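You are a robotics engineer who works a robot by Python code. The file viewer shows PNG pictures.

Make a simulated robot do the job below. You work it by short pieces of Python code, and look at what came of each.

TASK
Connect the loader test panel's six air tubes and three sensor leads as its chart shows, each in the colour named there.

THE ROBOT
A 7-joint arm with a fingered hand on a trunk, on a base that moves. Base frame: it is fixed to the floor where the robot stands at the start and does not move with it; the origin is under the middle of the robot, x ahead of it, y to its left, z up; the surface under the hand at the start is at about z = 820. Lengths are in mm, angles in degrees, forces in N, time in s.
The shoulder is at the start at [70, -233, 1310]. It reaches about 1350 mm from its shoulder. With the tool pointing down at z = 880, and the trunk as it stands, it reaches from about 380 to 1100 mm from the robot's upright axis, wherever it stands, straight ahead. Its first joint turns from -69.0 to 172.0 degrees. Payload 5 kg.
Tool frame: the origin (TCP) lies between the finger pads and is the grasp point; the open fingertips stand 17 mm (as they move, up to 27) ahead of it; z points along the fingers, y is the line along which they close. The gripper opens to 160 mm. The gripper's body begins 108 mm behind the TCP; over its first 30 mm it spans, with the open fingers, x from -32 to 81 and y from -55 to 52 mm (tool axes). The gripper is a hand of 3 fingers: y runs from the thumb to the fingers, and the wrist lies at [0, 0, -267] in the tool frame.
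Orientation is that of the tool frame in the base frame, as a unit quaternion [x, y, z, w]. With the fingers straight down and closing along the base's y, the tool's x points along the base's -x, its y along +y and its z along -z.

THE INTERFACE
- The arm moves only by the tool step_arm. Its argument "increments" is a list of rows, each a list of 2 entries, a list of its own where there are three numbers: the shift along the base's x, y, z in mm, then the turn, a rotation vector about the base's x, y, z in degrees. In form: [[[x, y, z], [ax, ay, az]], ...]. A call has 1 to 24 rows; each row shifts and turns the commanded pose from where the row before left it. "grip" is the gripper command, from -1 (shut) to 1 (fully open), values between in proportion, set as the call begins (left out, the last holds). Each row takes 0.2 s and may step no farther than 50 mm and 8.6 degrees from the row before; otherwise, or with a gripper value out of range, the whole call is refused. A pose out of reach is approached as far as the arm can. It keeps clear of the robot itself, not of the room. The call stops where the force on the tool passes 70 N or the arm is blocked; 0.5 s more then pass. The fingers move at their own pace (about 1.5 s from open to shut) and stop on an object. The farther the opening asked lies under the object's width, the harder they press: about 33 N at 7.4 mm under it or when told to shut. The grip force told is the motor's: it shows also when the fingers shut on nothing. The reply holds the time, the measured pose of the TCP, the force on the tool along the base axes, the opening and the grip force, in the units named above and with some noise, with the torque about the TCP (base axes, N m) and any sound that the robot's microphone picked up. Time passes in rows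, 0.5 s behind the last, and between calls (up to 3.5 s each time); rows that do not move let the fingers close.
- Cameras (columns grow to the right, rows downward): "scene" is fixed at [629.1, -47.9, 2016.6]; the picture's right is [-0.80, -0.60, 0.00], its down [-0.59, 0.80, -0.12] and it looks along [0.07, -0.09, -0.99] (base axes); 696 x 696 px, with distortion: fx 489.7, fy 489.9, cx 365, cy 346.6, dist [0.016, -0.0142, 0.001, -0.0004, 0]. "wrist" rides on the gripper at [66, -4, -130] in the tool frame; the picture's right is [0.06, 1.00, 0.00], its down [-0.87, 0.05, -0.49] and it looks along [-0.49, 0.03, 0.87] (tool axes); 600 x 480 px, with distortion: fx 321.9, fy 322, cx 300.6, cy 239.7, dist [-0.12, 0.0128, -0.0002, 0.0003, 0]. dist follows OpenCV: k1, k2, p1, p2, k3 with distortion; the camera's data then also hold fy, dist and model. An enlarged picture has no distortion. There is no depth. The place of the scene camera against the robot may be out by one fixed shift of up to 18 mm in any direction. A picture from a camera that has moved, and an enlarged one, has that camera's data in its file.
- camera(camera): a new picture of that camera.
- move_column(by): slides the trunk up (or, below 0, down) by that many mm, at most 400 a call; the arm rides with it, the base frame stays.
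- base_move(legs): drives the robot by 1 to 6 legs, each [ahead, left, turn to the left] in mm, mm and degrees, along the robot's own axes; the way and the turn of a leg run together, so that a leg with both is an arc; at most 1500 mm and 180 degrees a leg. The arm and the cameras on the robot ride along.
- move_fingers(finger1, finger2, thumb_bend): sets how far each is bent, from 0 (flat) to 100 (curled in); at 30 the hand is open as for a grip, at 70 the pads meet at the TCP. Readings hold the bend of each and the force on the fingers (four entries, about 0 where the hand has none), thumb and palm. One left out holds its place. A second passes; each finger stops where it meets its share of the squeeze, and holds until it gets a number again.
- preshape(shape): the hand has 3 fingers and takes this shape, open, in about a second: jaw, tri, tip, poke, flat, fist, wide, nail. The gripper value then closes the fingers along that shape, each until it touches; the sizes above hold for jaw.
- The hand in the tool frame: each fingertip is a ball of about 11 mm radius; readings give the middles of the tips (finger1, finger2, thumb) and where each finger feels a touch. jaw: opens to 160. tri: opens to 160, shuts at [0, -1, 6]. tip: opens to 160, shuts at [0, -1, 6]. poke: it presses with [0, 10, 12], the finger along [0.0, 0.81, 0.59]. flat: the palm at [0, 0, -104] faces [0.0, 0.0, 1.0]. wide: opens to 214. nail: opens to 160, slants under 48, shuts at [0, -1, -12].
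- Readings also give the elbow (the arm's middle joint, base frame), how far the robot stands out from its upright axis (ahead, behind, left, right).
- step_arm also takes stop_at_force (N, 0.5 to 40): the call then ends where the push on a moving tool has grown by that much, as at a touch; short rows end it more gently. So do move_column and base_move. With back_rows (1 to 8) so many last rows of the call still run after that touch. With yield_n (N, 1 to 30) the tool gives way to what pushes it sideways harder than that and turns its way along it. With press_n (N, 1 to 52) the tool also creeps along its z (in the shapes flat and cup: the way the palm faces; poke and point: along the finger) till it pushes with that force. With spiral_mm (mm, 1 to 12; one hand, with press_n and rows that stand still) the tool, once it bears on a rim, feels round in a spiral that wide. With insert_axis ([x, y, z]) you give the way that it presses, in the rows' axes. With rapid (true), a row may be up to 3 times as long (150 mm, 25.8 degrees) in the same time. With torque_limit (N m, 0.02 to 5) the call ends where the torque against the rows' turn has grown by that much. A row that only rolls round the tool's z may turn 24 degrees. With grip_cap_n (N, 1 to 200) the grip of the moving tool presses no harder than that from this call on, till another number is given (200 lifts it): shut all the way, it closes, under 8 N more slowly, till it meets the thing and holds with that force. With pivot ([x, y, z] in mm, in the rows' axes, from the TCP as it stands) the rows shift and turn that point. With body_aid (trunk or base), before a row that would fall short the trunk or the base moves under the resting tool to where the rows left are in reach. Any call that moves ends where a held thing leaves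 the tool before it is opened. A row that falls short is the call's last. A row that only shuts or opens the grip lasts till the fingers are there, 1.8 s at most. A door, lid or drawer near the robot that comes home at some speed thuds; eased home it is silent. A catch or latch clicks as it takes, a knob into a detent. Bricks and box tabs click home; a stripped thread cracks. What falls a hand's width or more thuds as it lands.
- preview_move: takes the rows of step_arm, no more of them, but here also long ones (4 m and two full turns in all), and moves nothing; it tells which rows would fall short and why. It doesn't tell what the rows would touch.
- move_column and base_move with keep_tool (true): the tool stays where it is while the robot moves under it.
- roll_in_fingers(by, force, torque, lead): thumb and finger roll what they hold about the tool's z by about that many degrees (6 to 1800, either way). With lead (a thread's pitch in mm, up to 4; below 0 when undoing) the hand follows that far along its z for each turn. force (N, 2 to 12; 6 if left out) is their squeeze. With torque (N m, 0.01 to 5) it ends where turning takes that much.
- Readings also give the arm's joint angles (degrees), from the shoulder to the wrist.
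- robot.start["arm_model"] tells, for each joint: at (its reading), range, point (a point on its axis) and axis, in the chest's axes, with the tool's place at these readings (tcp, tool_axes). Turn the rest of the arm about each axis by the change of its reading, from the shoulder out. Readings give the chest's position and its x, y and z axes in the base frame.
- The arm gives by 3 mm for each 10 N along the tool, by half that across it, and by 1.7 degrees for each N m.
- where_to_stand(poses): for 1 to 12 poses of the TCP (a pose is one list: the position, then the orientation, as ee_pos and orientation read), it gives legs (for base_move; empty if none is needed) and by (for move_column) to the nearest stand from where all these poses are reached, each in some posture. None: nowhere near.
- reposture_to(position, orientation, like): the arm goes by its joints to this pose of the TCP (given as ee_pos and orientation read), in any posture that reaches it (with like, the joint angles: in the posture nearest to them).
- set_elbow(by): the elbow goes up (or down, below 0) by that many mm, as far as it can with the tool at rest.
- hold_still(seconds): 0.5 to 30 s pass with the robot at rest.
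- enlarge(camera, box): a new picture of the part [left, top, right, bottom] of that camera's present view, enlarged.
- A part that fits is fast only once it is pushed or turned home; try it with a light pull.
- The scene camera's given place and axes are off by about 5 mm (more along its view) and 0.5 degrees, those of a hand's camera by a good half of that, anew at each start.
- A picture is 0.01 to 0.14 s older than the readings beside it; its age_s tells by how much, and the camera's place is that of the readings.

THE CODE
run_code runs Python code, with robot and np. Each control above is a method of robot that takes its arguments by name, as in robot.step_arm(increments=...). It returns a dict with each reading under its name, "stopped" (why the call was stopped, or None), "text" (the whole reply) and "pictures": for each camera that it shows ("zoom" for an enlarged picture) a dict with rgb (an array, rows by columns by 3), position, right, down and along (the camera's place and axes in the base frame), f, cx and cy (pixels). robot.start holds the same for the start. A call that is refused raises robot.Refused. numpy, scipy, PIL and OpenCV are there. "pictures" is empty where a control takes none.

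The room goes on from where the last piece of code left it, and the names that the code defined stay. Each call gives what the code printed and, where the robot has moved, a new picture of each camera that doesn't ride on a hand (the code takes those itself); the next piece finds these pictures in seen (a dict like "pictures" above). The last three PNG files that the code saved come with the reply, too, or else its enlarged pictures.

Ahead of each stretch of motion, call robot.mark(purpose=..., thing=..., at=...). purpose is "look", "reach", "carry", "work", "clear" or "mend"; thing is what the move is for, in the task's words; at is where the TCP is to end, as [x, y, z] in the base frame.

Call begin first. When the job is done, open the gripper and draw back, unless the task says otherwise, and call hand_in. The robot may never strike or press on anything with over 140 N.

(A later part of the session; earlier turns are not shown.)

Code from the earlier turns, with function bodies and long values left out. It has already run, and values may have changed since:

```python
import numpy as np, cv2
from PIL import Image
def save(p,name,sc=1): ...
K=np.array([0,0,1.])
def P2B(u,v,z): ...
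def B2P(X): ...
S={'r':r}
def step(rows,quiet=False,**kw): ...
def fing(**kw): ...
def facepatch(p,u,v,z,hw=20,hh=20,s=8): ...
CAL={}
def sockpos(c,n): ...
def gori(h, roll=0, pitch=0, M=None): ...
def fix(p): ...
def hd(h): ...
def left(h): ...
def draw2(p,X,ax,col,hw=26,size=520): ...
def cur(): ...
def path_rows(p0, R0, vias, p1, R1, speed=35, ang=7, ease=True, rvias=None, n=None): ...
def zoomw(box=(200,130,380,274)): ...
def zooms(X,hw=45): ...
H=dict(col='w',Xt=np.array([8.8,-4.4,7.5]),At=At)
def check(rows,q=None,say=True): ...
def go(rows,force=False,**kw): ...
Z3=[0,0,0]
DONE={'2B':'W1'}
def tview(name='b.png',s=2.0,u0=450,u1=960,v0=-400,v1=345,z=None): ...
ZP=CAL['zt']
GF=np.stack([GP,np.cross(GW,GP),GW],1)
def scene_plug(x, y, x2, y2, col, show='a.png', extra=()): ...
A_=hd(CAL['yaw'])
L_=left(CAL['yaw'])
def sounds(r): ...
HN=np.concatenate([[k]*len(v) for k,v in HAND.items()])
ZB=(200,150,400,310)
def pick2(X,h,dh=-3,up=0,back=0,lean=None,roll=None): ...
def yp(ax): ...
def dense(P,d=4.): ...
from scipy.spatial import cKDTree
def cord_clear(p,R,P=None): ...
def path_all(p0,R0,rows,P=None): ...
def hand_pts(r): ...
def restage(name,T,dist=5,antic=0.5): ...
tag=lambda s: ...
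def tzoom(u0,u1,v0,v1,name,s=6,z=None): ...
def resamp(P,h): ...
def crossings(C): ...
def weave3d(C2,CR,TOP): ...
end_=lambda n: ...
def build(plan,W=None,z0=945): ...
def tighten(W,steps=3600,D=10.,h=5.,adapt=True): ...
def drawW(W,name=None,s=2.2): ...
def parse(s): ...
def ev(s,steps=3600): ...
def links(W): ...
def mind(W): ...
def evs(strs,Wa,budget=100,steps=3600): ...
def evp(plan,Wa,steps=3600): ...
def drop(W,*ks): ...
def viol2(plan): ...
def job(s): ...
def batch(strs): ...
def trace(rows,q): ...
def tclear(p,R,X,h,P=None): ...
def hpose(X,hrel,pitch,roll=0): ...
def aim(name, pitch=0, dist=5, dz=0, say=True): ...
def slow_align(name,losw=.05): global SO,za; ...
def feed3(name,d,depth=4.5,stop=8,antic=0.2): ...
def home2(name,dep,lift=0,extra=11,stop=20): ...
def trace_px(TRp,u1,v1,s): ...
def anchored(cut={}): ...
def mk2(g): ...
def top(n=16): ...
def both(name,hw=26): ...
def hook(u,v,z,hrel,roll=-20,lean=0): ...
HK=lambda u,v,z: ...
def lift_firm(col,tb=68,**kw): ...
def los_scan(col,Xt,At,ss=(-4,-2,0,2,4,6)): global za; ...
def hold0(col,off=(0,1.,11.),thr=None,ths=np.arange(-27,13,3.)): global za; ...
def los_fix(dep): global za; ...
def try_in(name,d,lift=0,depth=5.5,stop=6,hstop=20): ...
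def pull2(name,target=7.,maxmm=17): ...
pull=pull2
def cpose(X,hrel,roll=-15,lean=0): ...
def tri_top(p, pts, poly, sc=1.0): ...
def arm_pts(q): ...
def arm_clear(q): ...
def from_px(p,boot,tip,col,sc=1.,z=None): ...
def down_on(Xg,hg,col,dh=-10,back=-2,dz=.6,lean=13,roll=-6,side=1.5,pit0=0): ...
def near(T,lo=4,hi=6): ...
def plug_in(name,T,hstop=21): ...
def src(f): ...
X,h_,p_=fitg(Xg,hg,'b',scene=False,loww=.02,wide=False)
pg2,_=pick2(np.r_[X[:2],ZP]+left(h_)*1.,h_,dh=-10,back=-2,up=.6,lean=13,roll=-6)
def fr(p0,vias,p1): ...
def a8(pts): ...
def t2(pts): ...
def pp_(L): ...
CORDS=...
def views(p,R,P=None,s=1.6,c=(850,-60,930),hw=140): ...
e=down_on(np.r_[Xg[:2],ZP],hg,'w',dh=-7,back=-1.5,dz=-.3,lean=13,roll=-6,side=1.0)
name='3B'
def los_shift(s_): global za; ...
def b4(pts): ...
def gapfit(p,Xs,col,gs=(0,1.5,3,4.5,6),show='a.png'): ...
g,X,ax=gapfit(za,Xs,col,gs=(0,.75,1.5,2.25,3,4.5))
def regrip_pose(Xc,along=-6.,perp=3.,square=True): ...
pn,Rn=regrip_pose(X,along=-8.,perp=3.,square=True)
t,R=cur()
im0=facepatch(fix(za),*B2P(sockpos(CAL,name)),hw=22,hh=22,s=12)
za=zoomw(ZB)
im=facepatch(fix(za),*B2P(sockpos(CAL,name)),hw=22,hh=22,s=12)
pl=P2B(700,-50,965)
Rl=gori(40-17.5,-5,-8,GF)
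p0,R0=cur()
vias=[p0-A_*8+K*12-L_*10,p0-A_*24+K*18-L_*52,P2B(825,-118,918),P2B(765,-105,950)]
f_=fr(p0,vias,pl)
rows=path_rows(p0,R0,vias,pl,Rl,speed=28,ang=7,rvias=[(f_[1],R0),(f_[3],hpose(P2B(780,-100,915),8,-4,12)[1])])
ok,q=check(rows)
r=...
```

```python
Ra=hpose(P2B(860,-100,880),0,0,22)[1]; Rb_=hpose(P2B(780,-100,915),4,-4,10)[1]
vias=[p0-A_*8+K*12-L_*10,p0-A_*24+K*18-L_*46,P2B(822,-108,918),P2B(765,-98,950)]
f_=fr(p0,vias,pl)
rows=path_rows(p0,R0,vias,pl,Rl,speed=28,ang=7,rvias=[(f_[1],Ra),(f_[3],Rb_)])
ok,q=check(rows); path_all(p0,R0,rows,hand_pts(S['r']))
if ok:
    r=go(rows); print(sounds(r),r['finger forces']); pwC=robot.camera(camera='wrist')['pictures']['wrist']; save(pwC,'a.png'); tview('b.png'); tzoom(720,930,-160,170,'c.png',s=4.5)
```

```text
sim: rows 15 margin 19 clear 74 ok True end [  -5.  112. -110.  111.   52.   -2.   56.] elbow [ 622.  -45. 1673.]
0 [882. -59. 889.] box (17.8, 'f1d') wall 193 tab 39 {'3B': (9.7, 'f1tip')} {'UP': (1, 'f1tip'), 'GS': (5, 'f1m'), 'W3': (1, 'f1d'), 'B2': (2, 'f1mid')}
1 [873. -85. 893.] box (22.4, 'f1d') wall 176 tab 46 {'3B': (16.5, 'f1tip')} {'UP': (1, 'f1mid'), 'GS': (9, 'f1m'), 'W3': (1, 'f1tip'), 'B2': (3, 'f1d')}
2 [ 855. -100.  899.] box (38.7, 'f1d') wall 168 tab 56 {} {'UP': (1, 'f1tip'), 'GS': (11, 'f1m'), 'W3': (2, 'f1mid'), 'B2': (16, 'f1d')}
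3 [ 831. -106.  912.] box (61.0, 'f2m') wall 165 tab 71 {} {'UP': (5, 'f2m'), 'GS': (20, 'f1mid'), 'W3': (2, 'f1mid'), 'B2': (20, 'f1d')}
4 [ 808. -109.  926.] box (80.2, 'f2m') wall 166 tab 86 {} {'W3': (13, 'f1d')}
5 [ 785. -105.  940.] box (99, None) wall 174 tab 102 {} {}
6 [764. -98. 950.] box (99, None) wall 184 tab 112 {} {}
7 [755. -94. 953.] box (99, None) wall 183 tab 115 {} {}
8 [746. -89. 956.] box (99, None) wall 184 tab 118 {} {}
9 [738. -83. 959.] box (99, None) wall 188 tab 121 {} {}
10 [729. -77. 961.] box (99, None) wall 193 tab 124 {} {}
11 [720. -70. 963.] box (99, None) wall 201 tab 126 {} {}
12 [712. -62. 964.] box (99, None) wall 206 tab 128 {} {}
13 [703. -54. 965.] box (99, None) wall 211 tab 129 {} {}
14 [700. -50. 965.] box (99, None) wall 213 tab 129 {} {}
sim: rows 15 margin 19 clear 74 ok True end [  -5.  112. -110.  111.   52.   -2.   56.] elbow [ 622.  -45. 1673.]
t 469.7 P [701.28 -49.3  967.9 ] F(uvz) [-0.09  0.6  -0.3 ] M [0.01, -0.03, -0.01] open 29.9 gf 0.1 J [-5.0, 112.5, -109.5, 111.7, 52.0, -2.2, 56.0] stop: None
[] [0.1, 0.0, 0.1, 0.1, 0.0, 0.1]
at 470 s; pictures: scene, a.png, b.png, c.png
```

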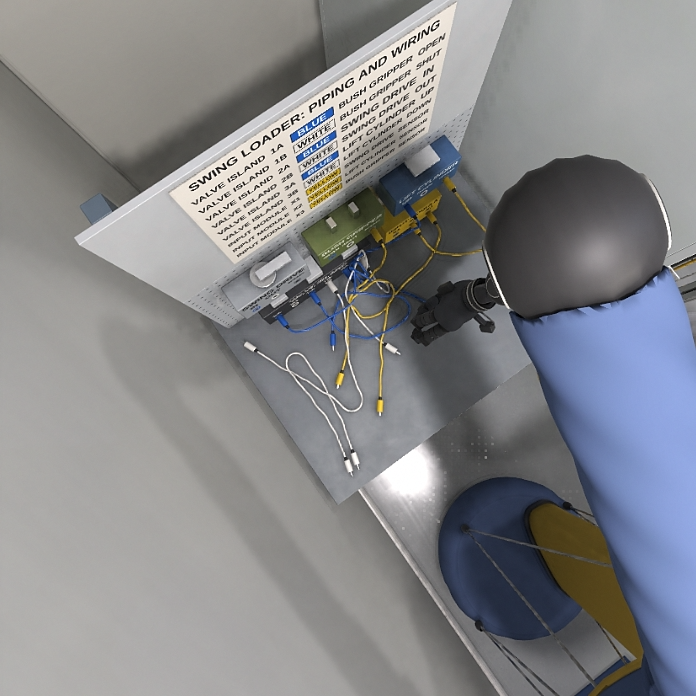

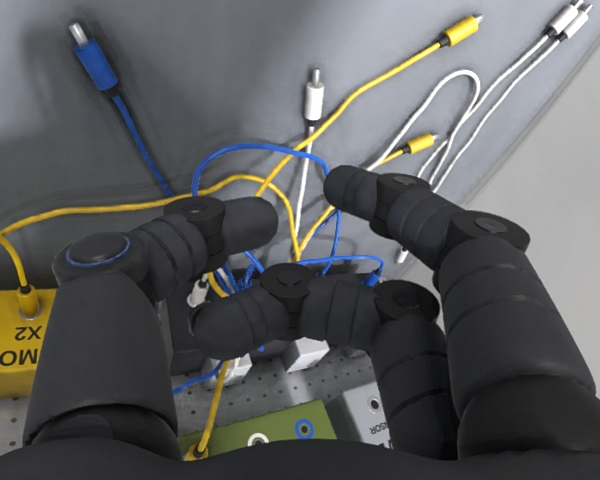

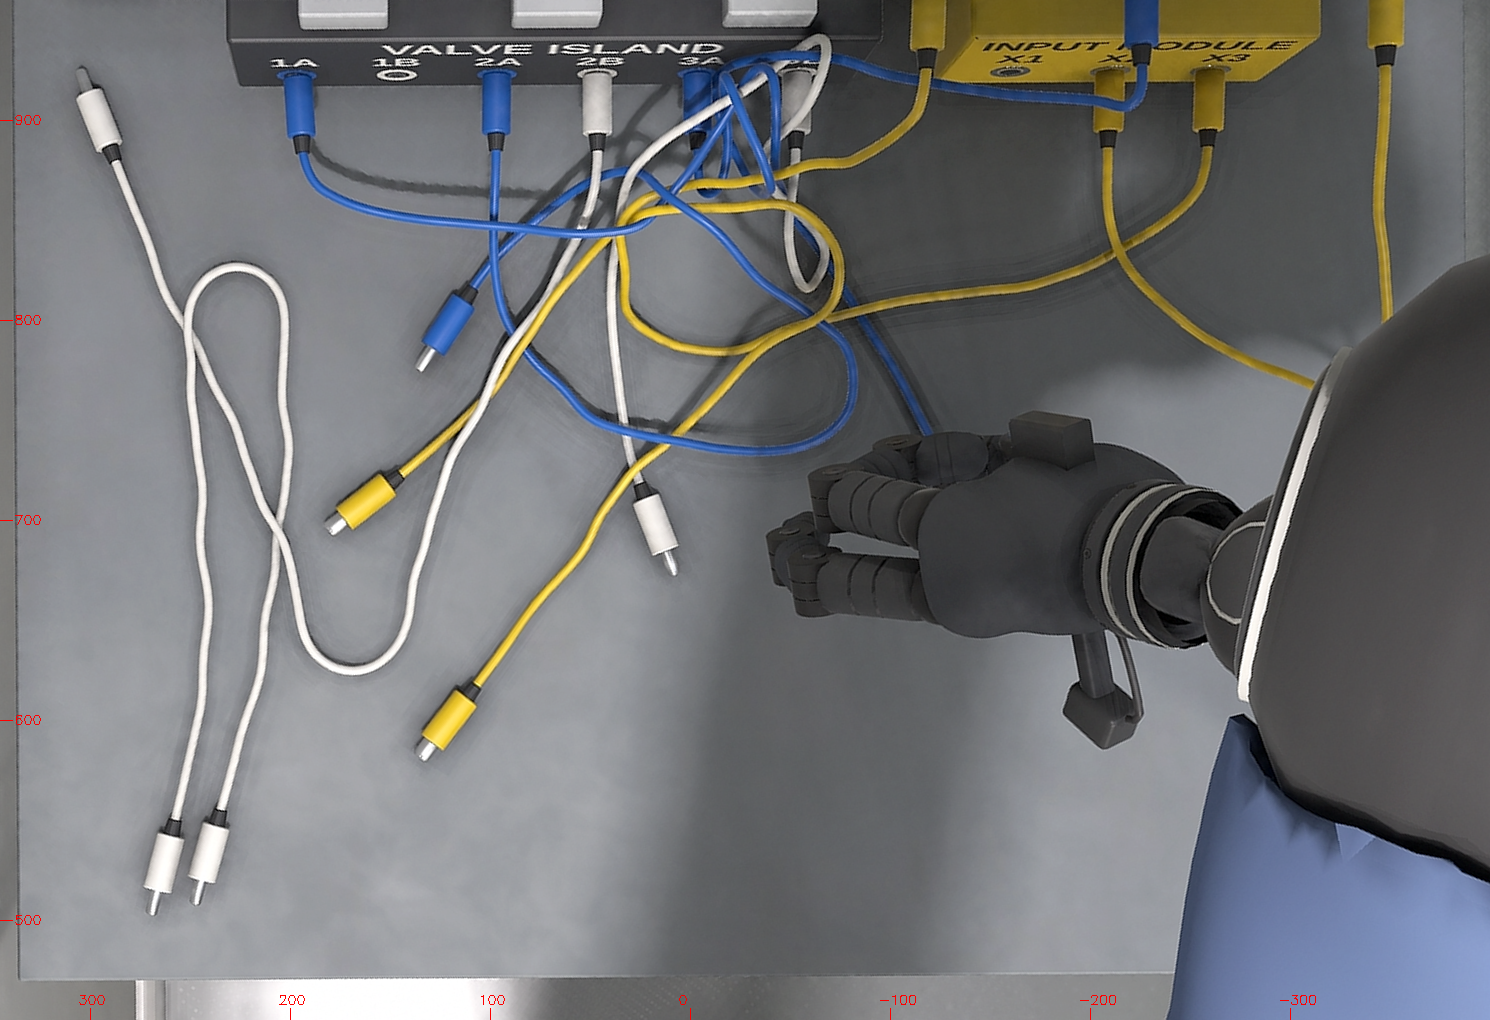

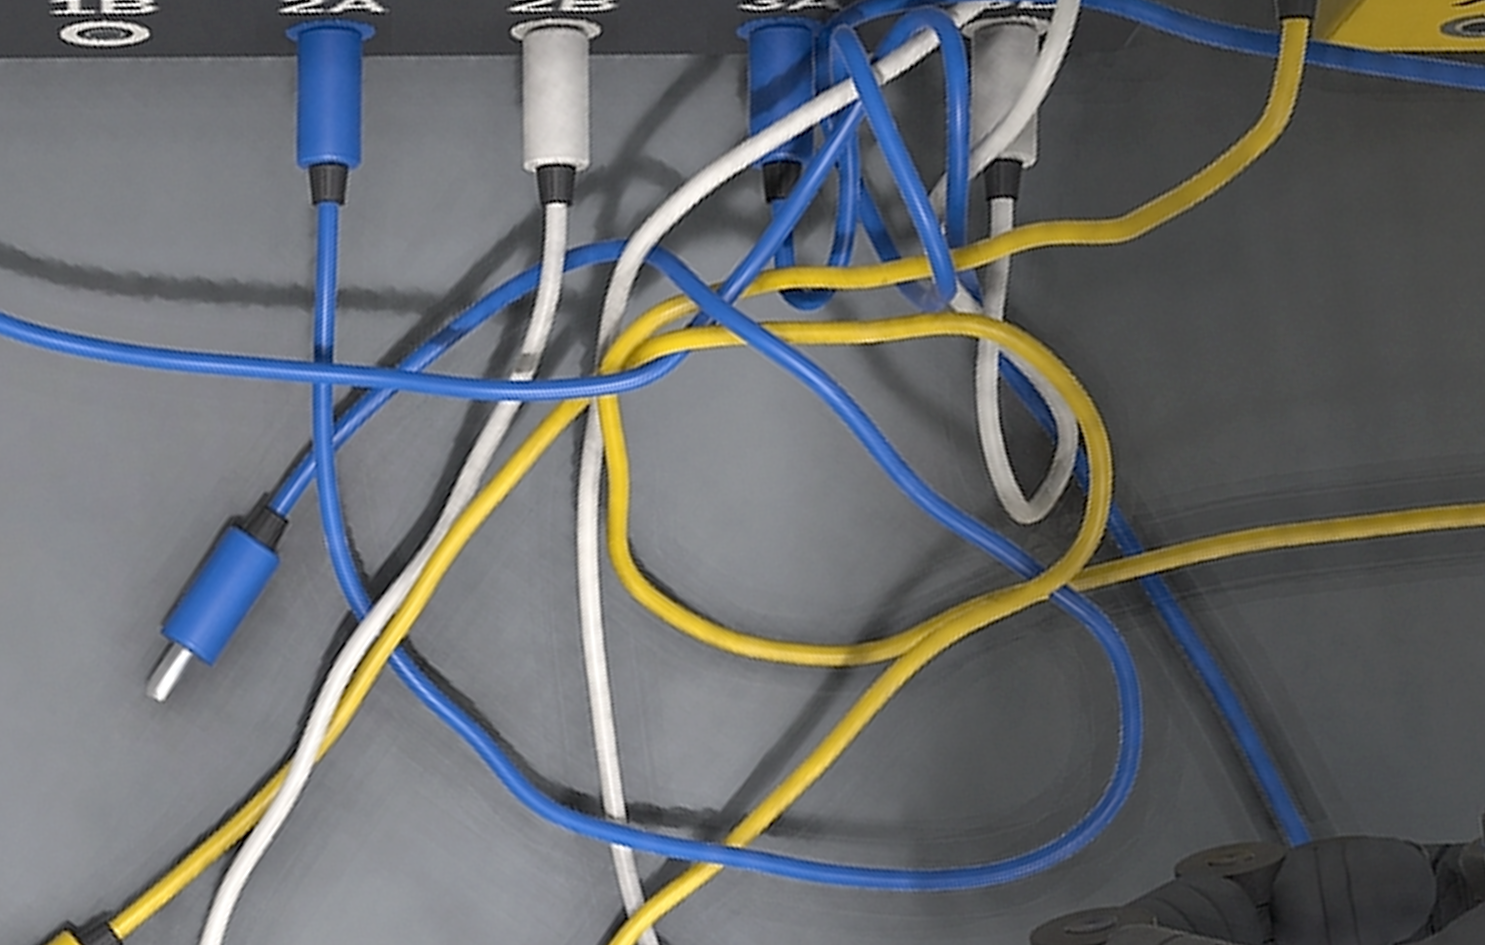

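```python
tzoom(800,960,-110,70,'a.png',s=7)
z=zoomw((170,130,420,330)); Image.fromarray(cv2.resize((255*(np.asarray(z['rgb'])/255.)**.75).astype(np.uint8),(1200,960))).save('b.png')
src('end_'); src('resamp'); top(12)
```

```text
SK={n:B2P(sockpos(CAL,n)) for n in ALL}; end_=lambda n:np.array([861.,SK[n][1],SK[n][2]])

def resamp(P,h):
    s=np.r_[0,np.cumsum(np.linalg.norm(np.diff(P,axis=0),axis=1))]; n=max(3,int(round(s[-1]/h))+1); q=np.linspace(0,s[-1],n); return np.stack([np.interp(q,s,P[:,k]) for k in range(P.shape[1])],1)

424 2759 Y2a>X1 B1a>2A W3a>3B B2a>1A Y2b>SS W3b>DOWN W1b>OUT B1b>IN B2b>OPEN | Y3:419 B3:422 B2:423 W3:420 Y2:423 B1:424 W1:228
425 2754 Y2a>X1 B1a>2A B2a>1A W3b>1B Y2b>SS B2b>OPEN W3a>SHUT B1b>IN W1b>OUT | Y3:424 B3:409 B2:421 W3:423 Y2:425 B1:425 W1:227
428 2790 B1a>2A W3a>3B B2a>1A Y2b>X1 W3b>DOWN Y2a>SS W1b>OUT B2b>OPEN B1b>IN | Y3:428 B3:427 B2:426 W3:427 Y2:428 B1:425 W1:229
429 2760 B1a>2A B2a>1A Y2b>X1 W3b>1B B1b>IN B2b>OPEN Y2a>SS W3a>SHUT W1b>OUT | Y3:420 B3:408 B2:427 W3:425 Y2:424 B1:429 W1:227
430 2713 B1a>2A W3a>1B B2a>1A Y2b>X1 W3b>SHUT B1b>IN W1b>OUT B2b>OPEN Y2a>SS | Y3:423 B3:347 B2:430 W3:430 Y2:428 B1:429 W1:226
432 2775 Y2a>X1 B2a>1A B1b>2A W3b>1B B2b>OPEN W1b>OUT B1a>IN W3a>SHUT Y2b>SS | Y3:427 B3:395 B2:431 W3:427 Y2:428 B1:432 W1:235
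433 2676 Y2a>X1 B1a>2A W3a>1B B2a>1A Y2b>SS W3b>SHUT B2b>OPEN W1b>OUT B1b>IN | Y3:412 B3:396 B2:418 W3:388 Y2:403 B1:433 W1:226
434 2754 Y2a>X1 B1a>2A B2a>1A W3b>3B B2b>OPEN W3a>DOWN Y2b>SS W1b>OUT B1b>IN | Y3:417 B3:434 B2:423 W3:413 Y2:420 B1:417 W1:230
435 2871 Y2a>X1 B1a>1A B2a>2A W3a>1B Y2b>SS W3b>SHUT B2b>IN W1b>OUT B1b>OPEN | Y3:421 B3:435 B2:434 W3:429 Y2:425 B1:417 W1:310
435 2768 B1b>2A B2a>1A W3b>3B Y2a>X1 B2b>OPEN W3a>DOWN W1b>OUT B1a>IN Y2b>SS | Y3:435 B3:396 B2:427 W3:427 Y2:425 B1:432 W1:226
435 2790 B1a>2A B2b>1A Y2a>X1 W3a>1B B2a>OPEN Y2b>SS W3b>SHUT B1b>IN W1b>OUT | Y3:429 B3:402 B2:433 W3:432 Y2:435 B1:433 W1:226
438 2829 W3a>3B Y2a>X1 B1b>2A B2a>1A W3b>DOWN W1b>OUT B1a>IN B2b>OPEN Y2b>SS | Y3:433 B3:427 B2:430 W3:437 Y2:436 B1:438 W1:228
at 470 s; pictures: a.png, b.png
```

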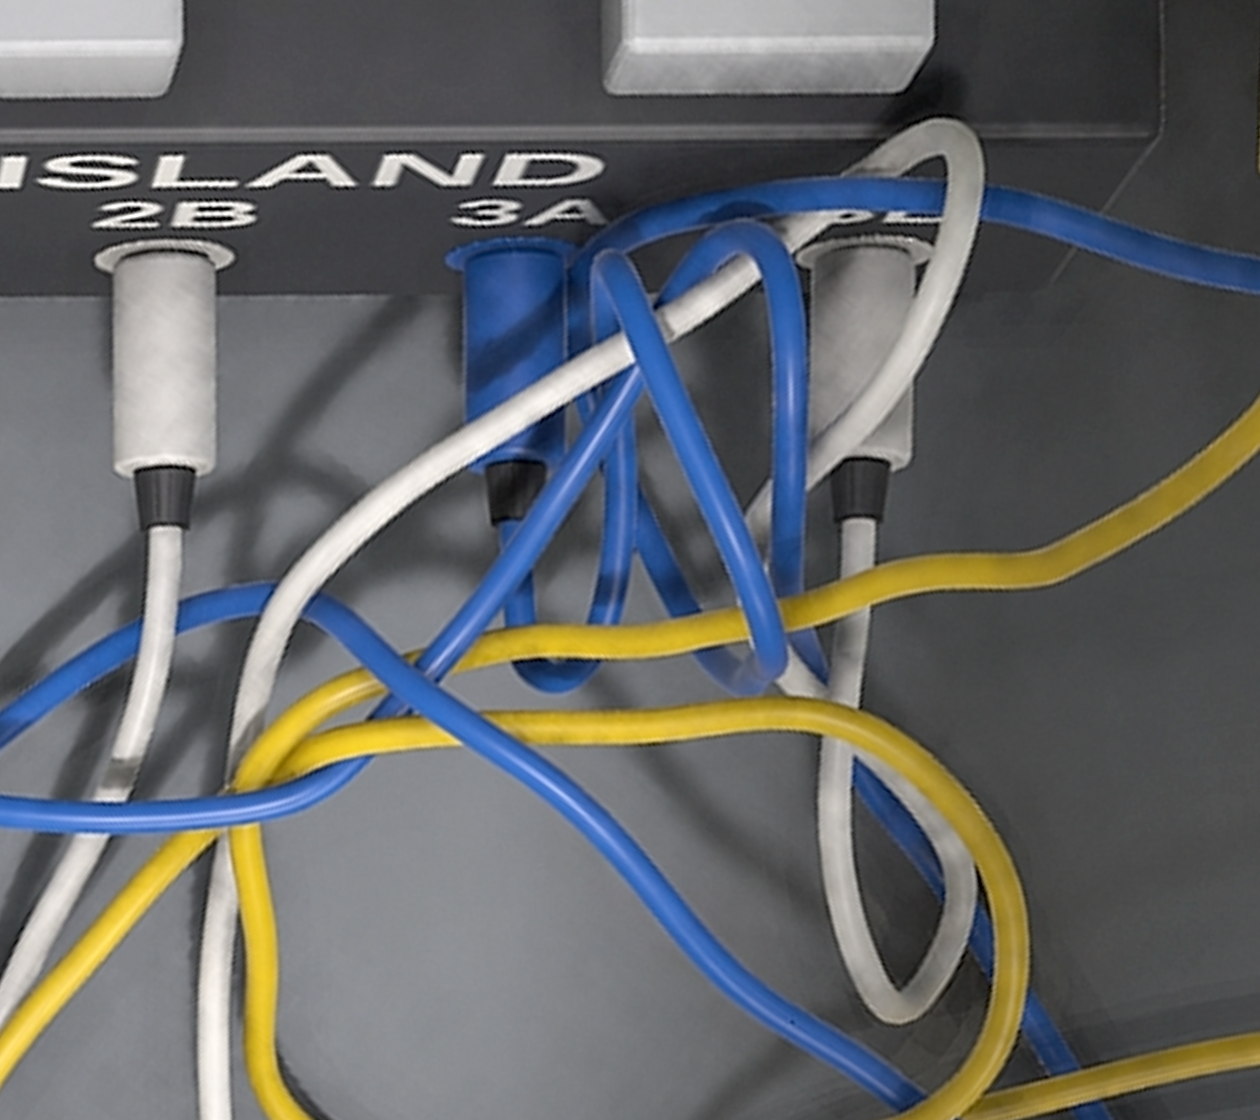

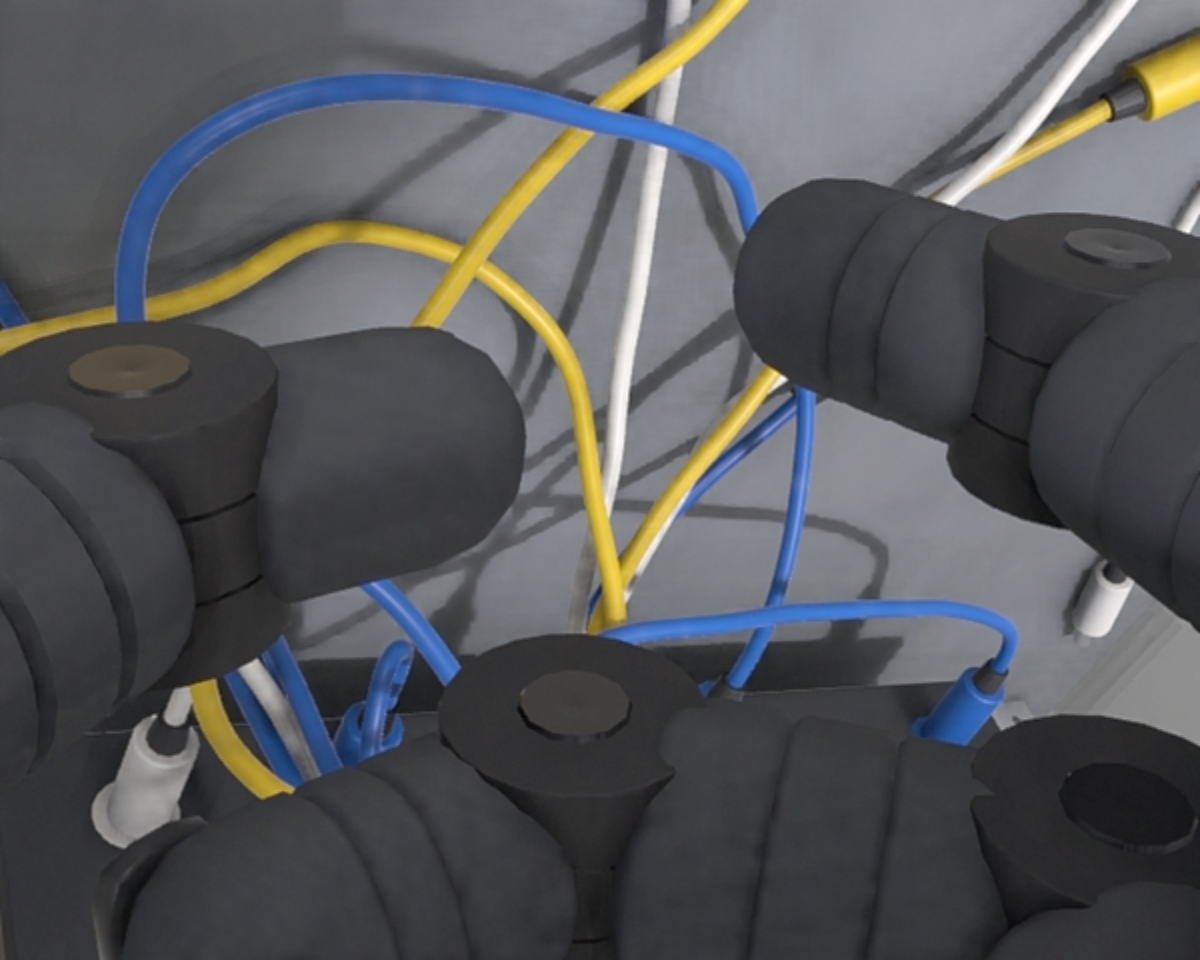

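```python
Xa,ha=scene_plug(472,688,424,757,'y',show='a.png')
CORDS.update({'UP':pp_([(876,-164,1024),(860,-150,1005),(868,-110,980),(885,-70,950),(895,-35,925),(900,-8,890)]),
 'GS':pp_([(876,-76,1024),(856,-70,1019),(850,-60,1000),(848,-50,980),(848,-30,950),(843,15,920),(828,42,905),(795,38,870),(780,0,845),(785,-45,850),(797,-100,855),(810,-170,860),(845,-228,868),(876,-244,873)]),
 'W3':pp_([(876,-46,873),(840,-44,872),(808,-52,868),(830,-60,868),(865,-35,885),(895,-45,930),(905,-42,945),(885,-5,925),(860,35,905),(800,42,870),(735,28,838)]),
 'B2':pp_([(876,195,873),(852,175,876),(838,95,884),(830,45,893),(850,10,905),(890,-22,920),(895,-30,935),(865,-35,910),(835,-55,860),(790,-90,835)]),
 'Y2':pp_([(760,110,835),(828,42,901),(836,20,912),(836,-30,920),(815,-55,912),(790,-45,890),(745,5,850),(700,45,826)]),
 'B1':pp_([(876,98,873),(830,99,862),(790,90,845),(748,45,845),(733,-20,850),(745,-65,858),(785,-65,868),(820,-10,895),(850,20,910),(860,40,890),(840,85,850)])})
p0,R0=cur(); ph,Rh=pick2(Xa,ha,dh=-9,up=26,back=-2,lean=13,roll=-6); print(B2P(ph))
vias=[P2B(650,30,955),P2B(607,110,905)]
rows=path_rows(p0,R0,vias,ph,Rh,speed=45,ang=8.3,rvias=[(.88,Rh)])
ok,q=check(rows); trace(rows,None); path_all(p0,R0,rows); print(arm_clear(q))
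pg,Rg=pick2(Xa,ha,dh=-9,up=.6,back=-2,lean=13,roll=-6); print(cord_clear(pg,Rg),tclear(pg,Rg,P2B(698,17,ZP),197-17.5))
```

```text
plug [599.89 120.82 826.63] heading rel 142.5
[603.38 124.25 863.78]
sim: rows 14 margin 27 clear 86 ok True end [-15.  99. -73.  89.  28.  51. -15.] elbow [ 652.  -27. 1537.]
     [  -5.  112. -109.  111.   54.    0.   52.] 30 123 [ 622.  -44. 1670.]
     [  -6.  110. -107.  107.   57.   13.   37.] 27 130 [ 630.  -43. 1647.]
     [  -8.  108. -100.  102.   55.   27.   23.] 29 155 [ 636.  -38. 1626.]
     [-10. 105. -89.  97.  46.  40.   6.] 38 117 [ 643.  -30. 1599.]
     [-15. 100. -75.  91.  29.  52. -14.] 47 86 [ 651.  -24. 1553.]
     [-15.  99. -73.  89.  28.  51. -15.] 48 87 [ 652.  -27. 1537.]
0 [694. -39. 967.] box (99, None) wall 219 tab 131 {} {}
1 [684. -24. 966.] box (99, None) wall 226 tab 129 {} {}
2 [675. -10. 964.] box (99, None) wall 236 tab 127 {} {}
3 [665.   4. 961.] box (99, None) wall 249 tab 124 {} {}
4 [657.  19. 958.] box (99, None) wall 259 tab 119 {} {}
5 [648.  33. 954.] box (99, None) wall 269 tab 115 {} {}
6 [640.  47. 949.] box (99, None) wall 282 tab 109 {} {}
7 [631.  63. 943.] box (99, None) wall 291 tab 102 {} {}
8 [623.  78. 934.] box (99, None) wall 273 tab 93 {} {}
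9 [615.  91. 925.] box (99, None) wall 257 tab 83 {} {}
10 [610. 103. 914.] box (99, None) wall 240 tab 72 {} {}
11 [607. 111. 903.] box (99, None) wall 225 tab 61 {} {}
12 [604. 120. 880.] box (99, None) wall 211 tab 39 {} {}
13 [603. 124. 864.] box (99, None) wall 208 tab 23 {} {}
{}
{} (25.5, 'cam')
at 470 s; pictures: a.png
```

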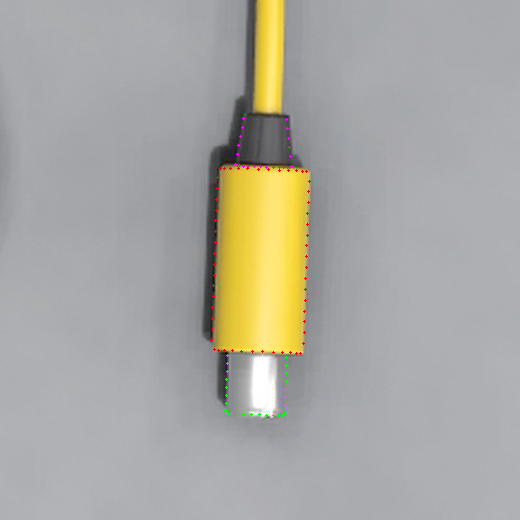

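```python
robot.mark(purpose='reach',thing='yellow sensor lead plug for X1',at=ph.tolist())
ph2=ph+hd(ha)*22
rows=path_rows(p0,R0,[P2B(648,32,955),P2B(595,118,905)],ph2,Rh,speed=45,ang=8.3,rvias=[(.88,Rh)])
r=go(rows)
Xg,hg,pg_=fitg(Xa,ha,'y',scene=False,loww=.02)
pw=robot.camera(camera='wrist')['pictures']['wrist']; save(pw,'c.png')
W1c=dense([P2B(u,v,822.3) for u,v in t2([(450,460),(425,540),(412,600),(400,642),(380,663),(350,671),(320,658),(300,620),(290,560)])],1.)
Pq=hand_pts(S['r'])
for fw in (0,15,25,35,45):
    pg,Rg=pick2(np.r_[Xg[:2],ZP]+left(hg)*1.+hd(hg)*fw,hg,dh=-9,up=.3,back=-1.5,lean=13,roll=-6)
    Q=pg+Rg.apply(Pq); d,i=cKDTree(Q).query(W1c); j=d.argmin(); print(fw,round(d[j],1),HN[i[j]],B2P(W1c[j]).round(),B2P(Q[Q[:,2].argmin()]).round())
```

```text
sim: rows 14 margin 27 clear 102 ok True end [-15.  99. -72.  92.  25.  49. -16.] elbow [ 652.  -25. 1542.]
t 473.0 P [586.9  135.24 864.7 ] F(uvz) [-0.33 -0.63 -0.1 ] M [0.02, 0.0, 0.0] open 29.9 gf 0.1 J [-14.7, 99.5, -72.3, 92.4, 24.5, 49.2, -17.2] stop: None
plug [599.8 119.7 826.4] heading rel 141.9 pitch -0.5 cost -0.57
0 1.0 thd [646. 143. 822.] [652. 134. 815.]
15 0.8 thmid [633. 151. 822.] [640. 143. 815.]
25 1.4 thtip [632. 152. 822.] [632. 149. 815.]
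35 1.3 thd [626. 166. 822.] [624. 156. 815.]
45 0.9 thd [628. 158. 822.] [616. 162. 815.]
at 473 s; pictures: scene, a.png, c.png
```

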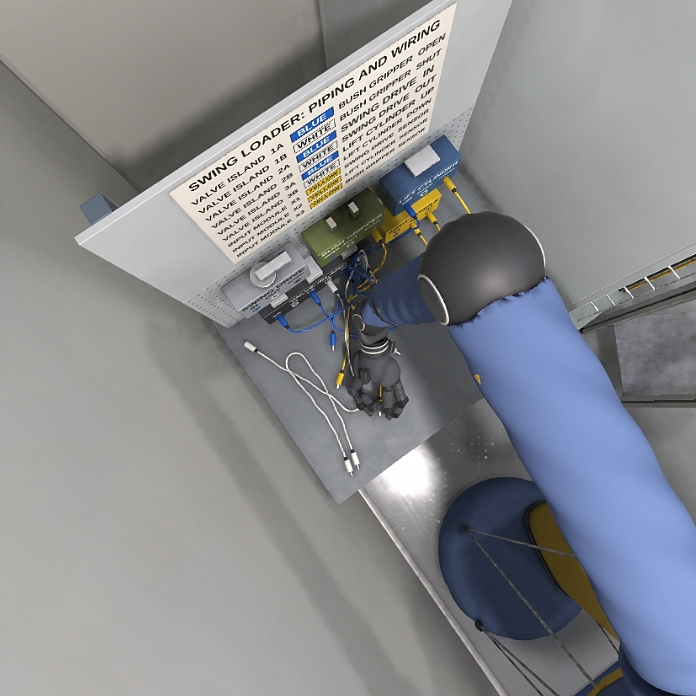

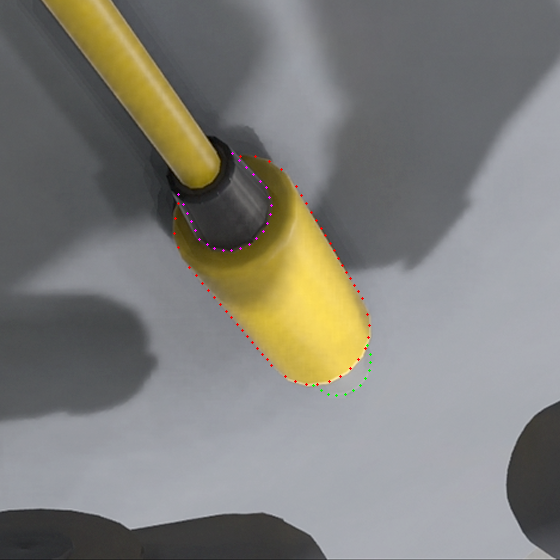

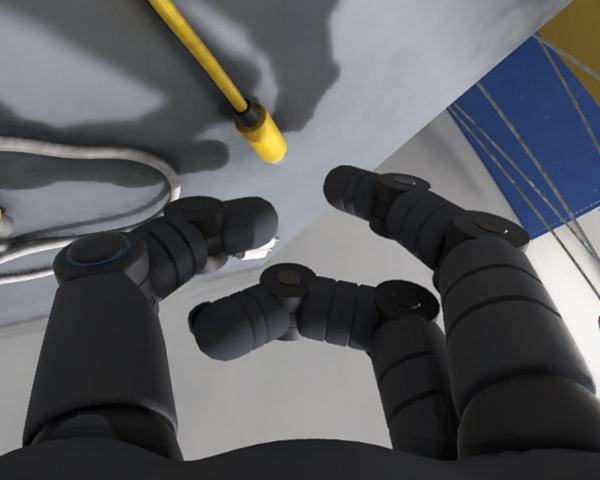

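```python
Xg=np.r_[Xg[:2],ZP]; a=hd(hg)
pg,Rg=pick2(Xg+left(hg)*0.,hg,dh=-9,up=.6,back=-1.5,lean=13,roll=-6)
robot.mark(purpose='reach',thing='yellow sensor lead plug for X1',at=pg.tolist())
p0,R0=cur(); rv=np.degrees((Rg*R0.inv()).as_rotvec())
pts=[pg+a*48+K*16,pg+a*60+K*5,pg+a*55+K*.8,pg+a*38+K*.6,pg+a*20+K*.6,pg+a*6+K*.6,pg-a*5+K*.6,pg+K*.3]
rows=[]; q=p0
for i,b in enumerate(pts): rows.append([(b-q).tolist(),rv.tolist() if i<1 else Z3]); q=b
r=go(rows); t,R=cur(); print(r['finger forces'],[None if x is None else B2P(t+R.apply(x)).round() for x in r['touch']])
X,h_,p_=fitg(Xg,hg,'y',scene=False,loww=.02,wide=True); pg2,_=pick2(np.r_[X[:2],ZP]+left(h_)*1.,h_,dh=-9,back=-1.5,up=0,lean=13,roll=-6); e=pg2-t
print('plug in tool',R.inv().apply(X-t),'to go',np.round([e@hd(h_),e@left(h_),e[2]],1)); save(zooms(Xg+a*-20,36),'c.png'); save(robot.camera(camera='wrist')['pictures']['wrist'],'b.png')
```

```text
sim: rows 8 margin 48 clear 86 ok True end [-15.  97. -73.  88.  26.  50. -16.] elbow [ 653.  -32. 1516.]
t 475.0 P [604.25 124.78 839.8 ] F(uvz) [ 0.25 -0.13  1.1 ] M [0.02, -0.02, 0.04] open 28.7 gf 0.3 J [-14.8, 96.7, -73.0, 88.0, 26.4, 50.3, -16.0] stop: None
Traceback (most recent call last):
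  File "code324", line 8, in <module>
    r=go(rows); t,R=cur(); print(r['finger forces'],[None if x is None else B2P(t+R.apply(x)).round() for x in r['touch']])
                                                                                                               ~^^^^^^^^^
KeyError: 'touch'
at 475 s; pictures: scene
```

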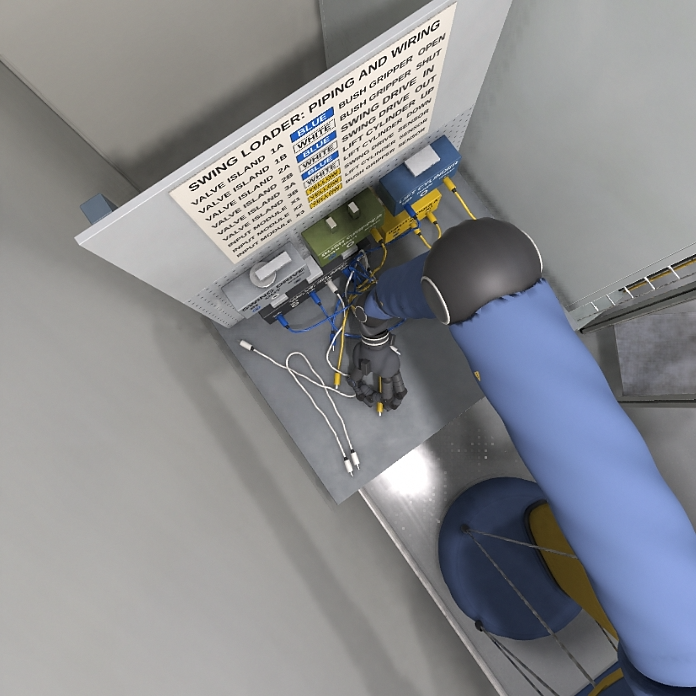

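```python
t,R=cur(); print(S['r']['finger forces'])
X,h_,p_=fitg(Xg,hg,'y',scene=False,loww=.02,wide=True); pg2,_=pick2(np.r_[X[:2],ZP]+left(h_)*1.,h_,dh=-9,back=-1.5,up=0,lean=13,roll=-6); e=pg2-t
print('plug in tool',R.inv().apply(X-t),'to go',np.round([e@hd(h_),e@left(h_),e[2]],1)); tzoom(560,860,0,320,'c.png',s=3); save(robot.camera(camera='wrist')['pictures']['wrist'],'b.png')
```

```text
[0.0, 0.1, 0.1, 0.1, 0.2, 0.0]
plug [598.2 120.6 826.9] heading rel 142.1 pitch 0.1 cost -0.55
plug in tool [ 9.9  -0.58 11.25] to go [ 1.1  1.6 -2.9]
at 475 s; pictures: a.png, c.png, b.png
```

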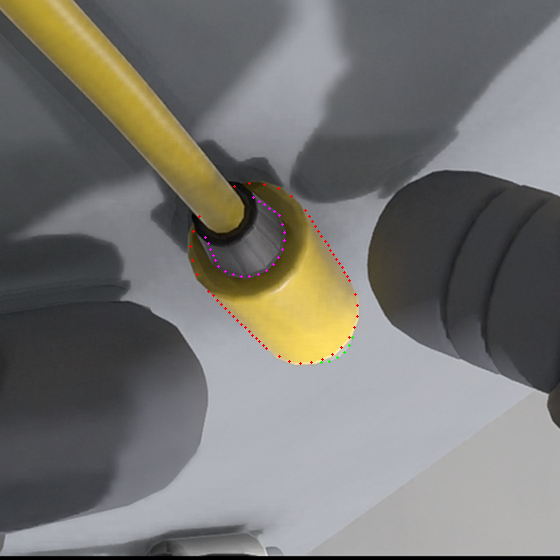

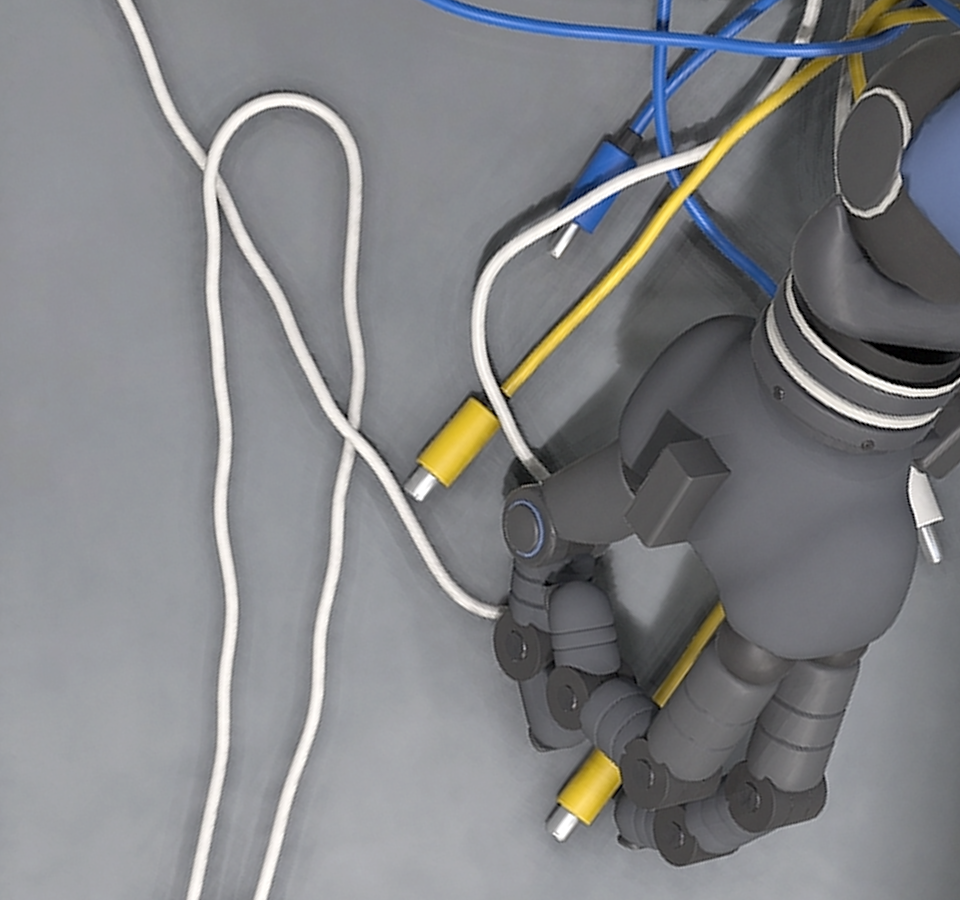

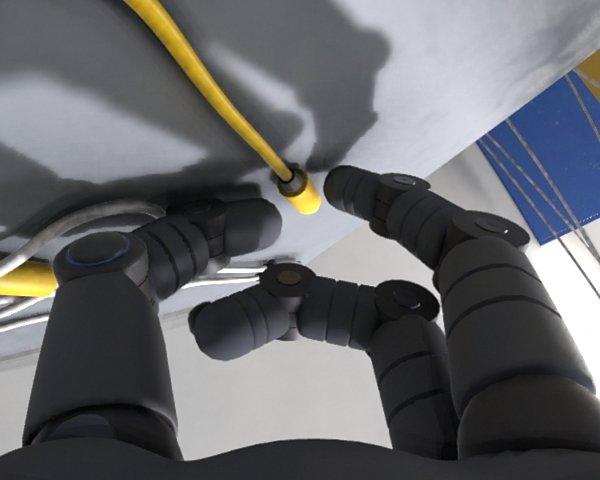

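```python
name='X1'; col='y'
r=step([[(a*1.0+left(hg)*1.8-K*2.3).tolist(),Z3]]); print(r['finger forces'])
r=fing(finger1=78)
ft=np.array(r['fingertips']); print('tip distance',np.linalg.norm(ft[0]-ft[2]).round(1))
if r['finger forces'][0]>8:
    robot.mark(purpose='carry',thing='yellow sensor lead plug for X1',at=(sockpos(CAL,name)-A_*25).tolist())
    r=step([[(K*4).tolist(),Z3],[(K*6).tolist(),Z3]],quiet=True); print('lifted ff',r['finger forces'],r['fingertips'])
    hold0(col,off=(1,1.5,11))
    zs=fix(zooms(H['X'],14)); Image.fromarray(draw2(zs,H['X'],H['ax'],col,hw=34,size=560)).save('c.png')
```

```text
t 475.8 P [603.95 124.05 839.1 ] F(uvz) [1.7  3.26 5.3 ] M [0.06, -0.33, 0.09] open 28.8 gf 2.7 J [-14.9, 96.6, -73.0, 88.1, 26.5, 49.9, -16.5] stop: None
[0.0, 0.0, 0.0, 0.0, 5.7, 0.0]
t 477.1 bend [72.0, 100.0, 59.0] tips [[15.0, 5.9, 1.7], [-14.8, -24.8, -52.9], [0.9, -21.9, -6.1]] ff [12.1, 0.0, 0.0, 0.0, 0.5, 0.1] gf 6.5 F(uvz) [-2.91 -2.07 12.6 ] stop None
tip distance 32.1
lifted ff [6.9, 0.0, 0.0, 0.0, 7.4, 0.1] [[14.5, 3.2, 1.4], [-14.8, -24.8, -52.9], [-0.5, -19.5, -3.7]]
first guess [ 8.68 -8.67 10.32] [-15.     0.02] -0.27
hold [ 9.81 -7.94  7.72] [-0.56  0.36  0.75] cost -0.282 x [ 0.7 -0.  -2.8  1.7  0.7] | behind 5.1 off axis 7.8 R [13.2 18. ] yaw,pitch [33.7  0.2]
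los costs [-0.02 -0.01 -0.04 -0.02 -0.01 -0.01] -> -0.0
hold [ 9.92 -8.69  7.81] [-0.69  0.36  0.63] behind 3.4 off axis 8.8 yaw,pitch [37.5  9.2]
at 479 s; pictures: scene, a.png, c.png
```

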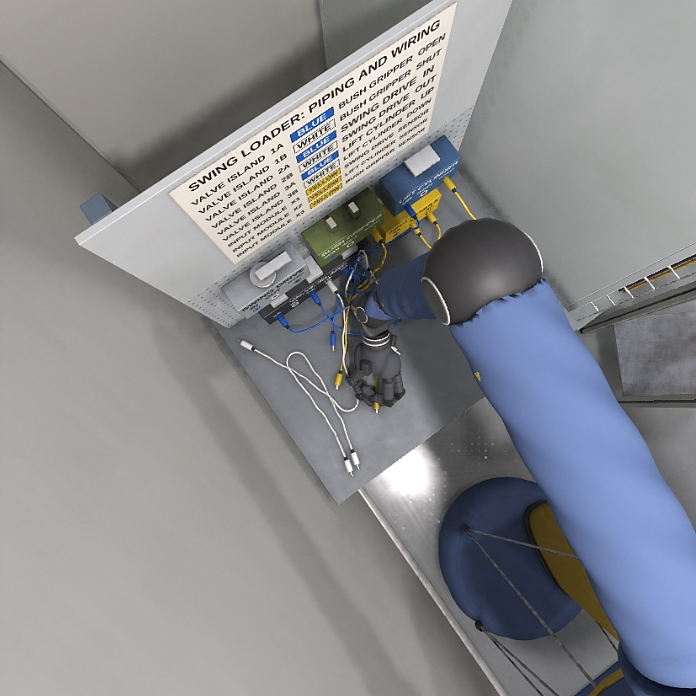

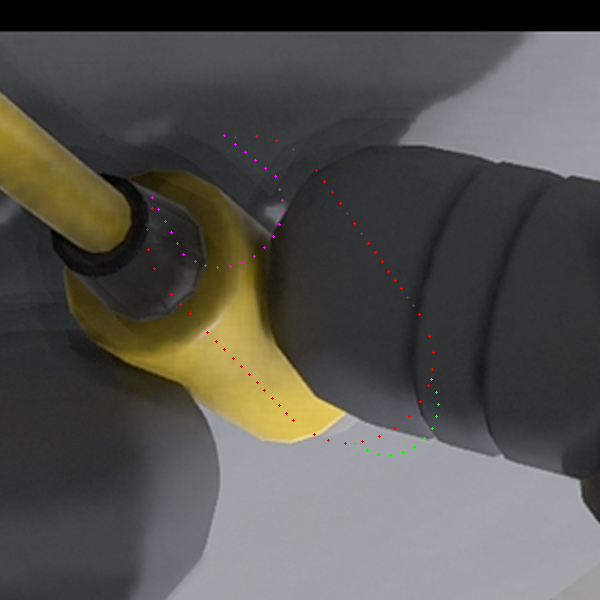

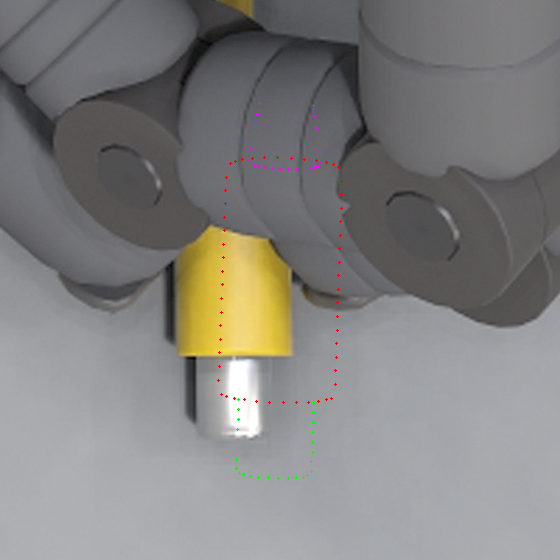

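```python
r=robot.camera(camera='wrist'); print(r.keys()); print(r['text'][:900]); save(r['pictures']['wrist'],'b.png'); save(zoomw(ZB),'a.png')
```

```text
dict_keys(['stopped', 'text', 'taken', 'pictures'])
taken
at 479 s; pictures: b.png, a.png
```

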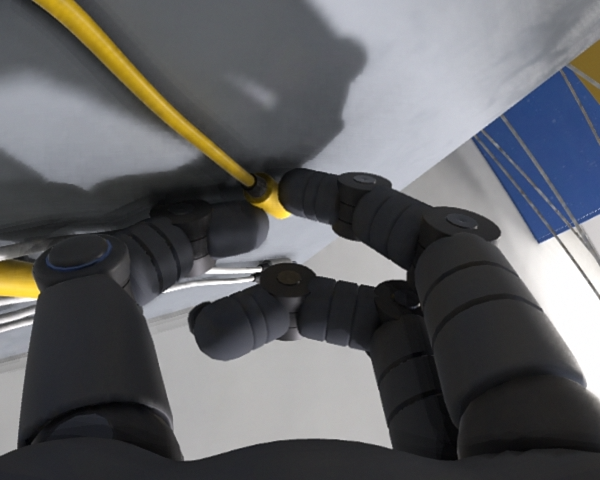

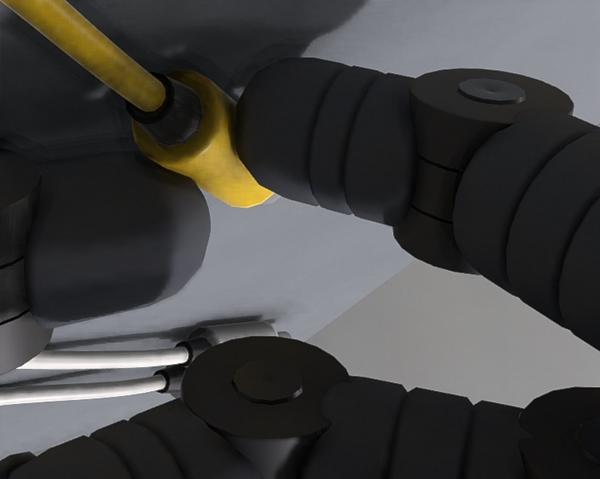

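```python
r=fing(thumb_bend=65)
if min(r['finger forces'][0],r['finger forces'][4])>4:
    hold0(col,off=(1.5,0.5,10))
    zs=fix(zooms(H['X'],14)); Image.fromarray(draw2(zs,H['X'],H['ax'],col,hw=34,size=560)).save('c.png')
else: save(zoomw(ZB),'a.png')
```

```text
t 479.4 bend [74.0, 100.0, 63.0] tips [[14.1, 2.3, 0.3], [-14.8, -24.8, -52.9], [0.2, -20.4, -1.5]] ff [11.4, 0.0, 0.0, 0.1, 15.1, 0.0] gf 13.1 F(uvz) [2.38 0.75 5.9 ] stop None
first guess [  8.77 -10.72   9.56] [-14.97  -3.51] -0.24
hold [ 10.15 -10.01   6.41] [-0.58  0.3   0.76] cost -0.272 x [ 0.6 -0.1 -3.4  1.4 -0.1] | behind 3.3 off axis 6.9 R [13.9 16.1] yaw,pitch [37.4 -1.3]
los costs [-0.27 -0.28 -0.28 -0.27 -0.25 -0.22] -> -1.6
hold [10.78 -9.9   4.89] [-0.58  0.3   0.76] behind 1.8 off axis 6.4 yaw,pitch [37.2 -1.3]
at 479 s; pictures: scene, a.png, c.png
```

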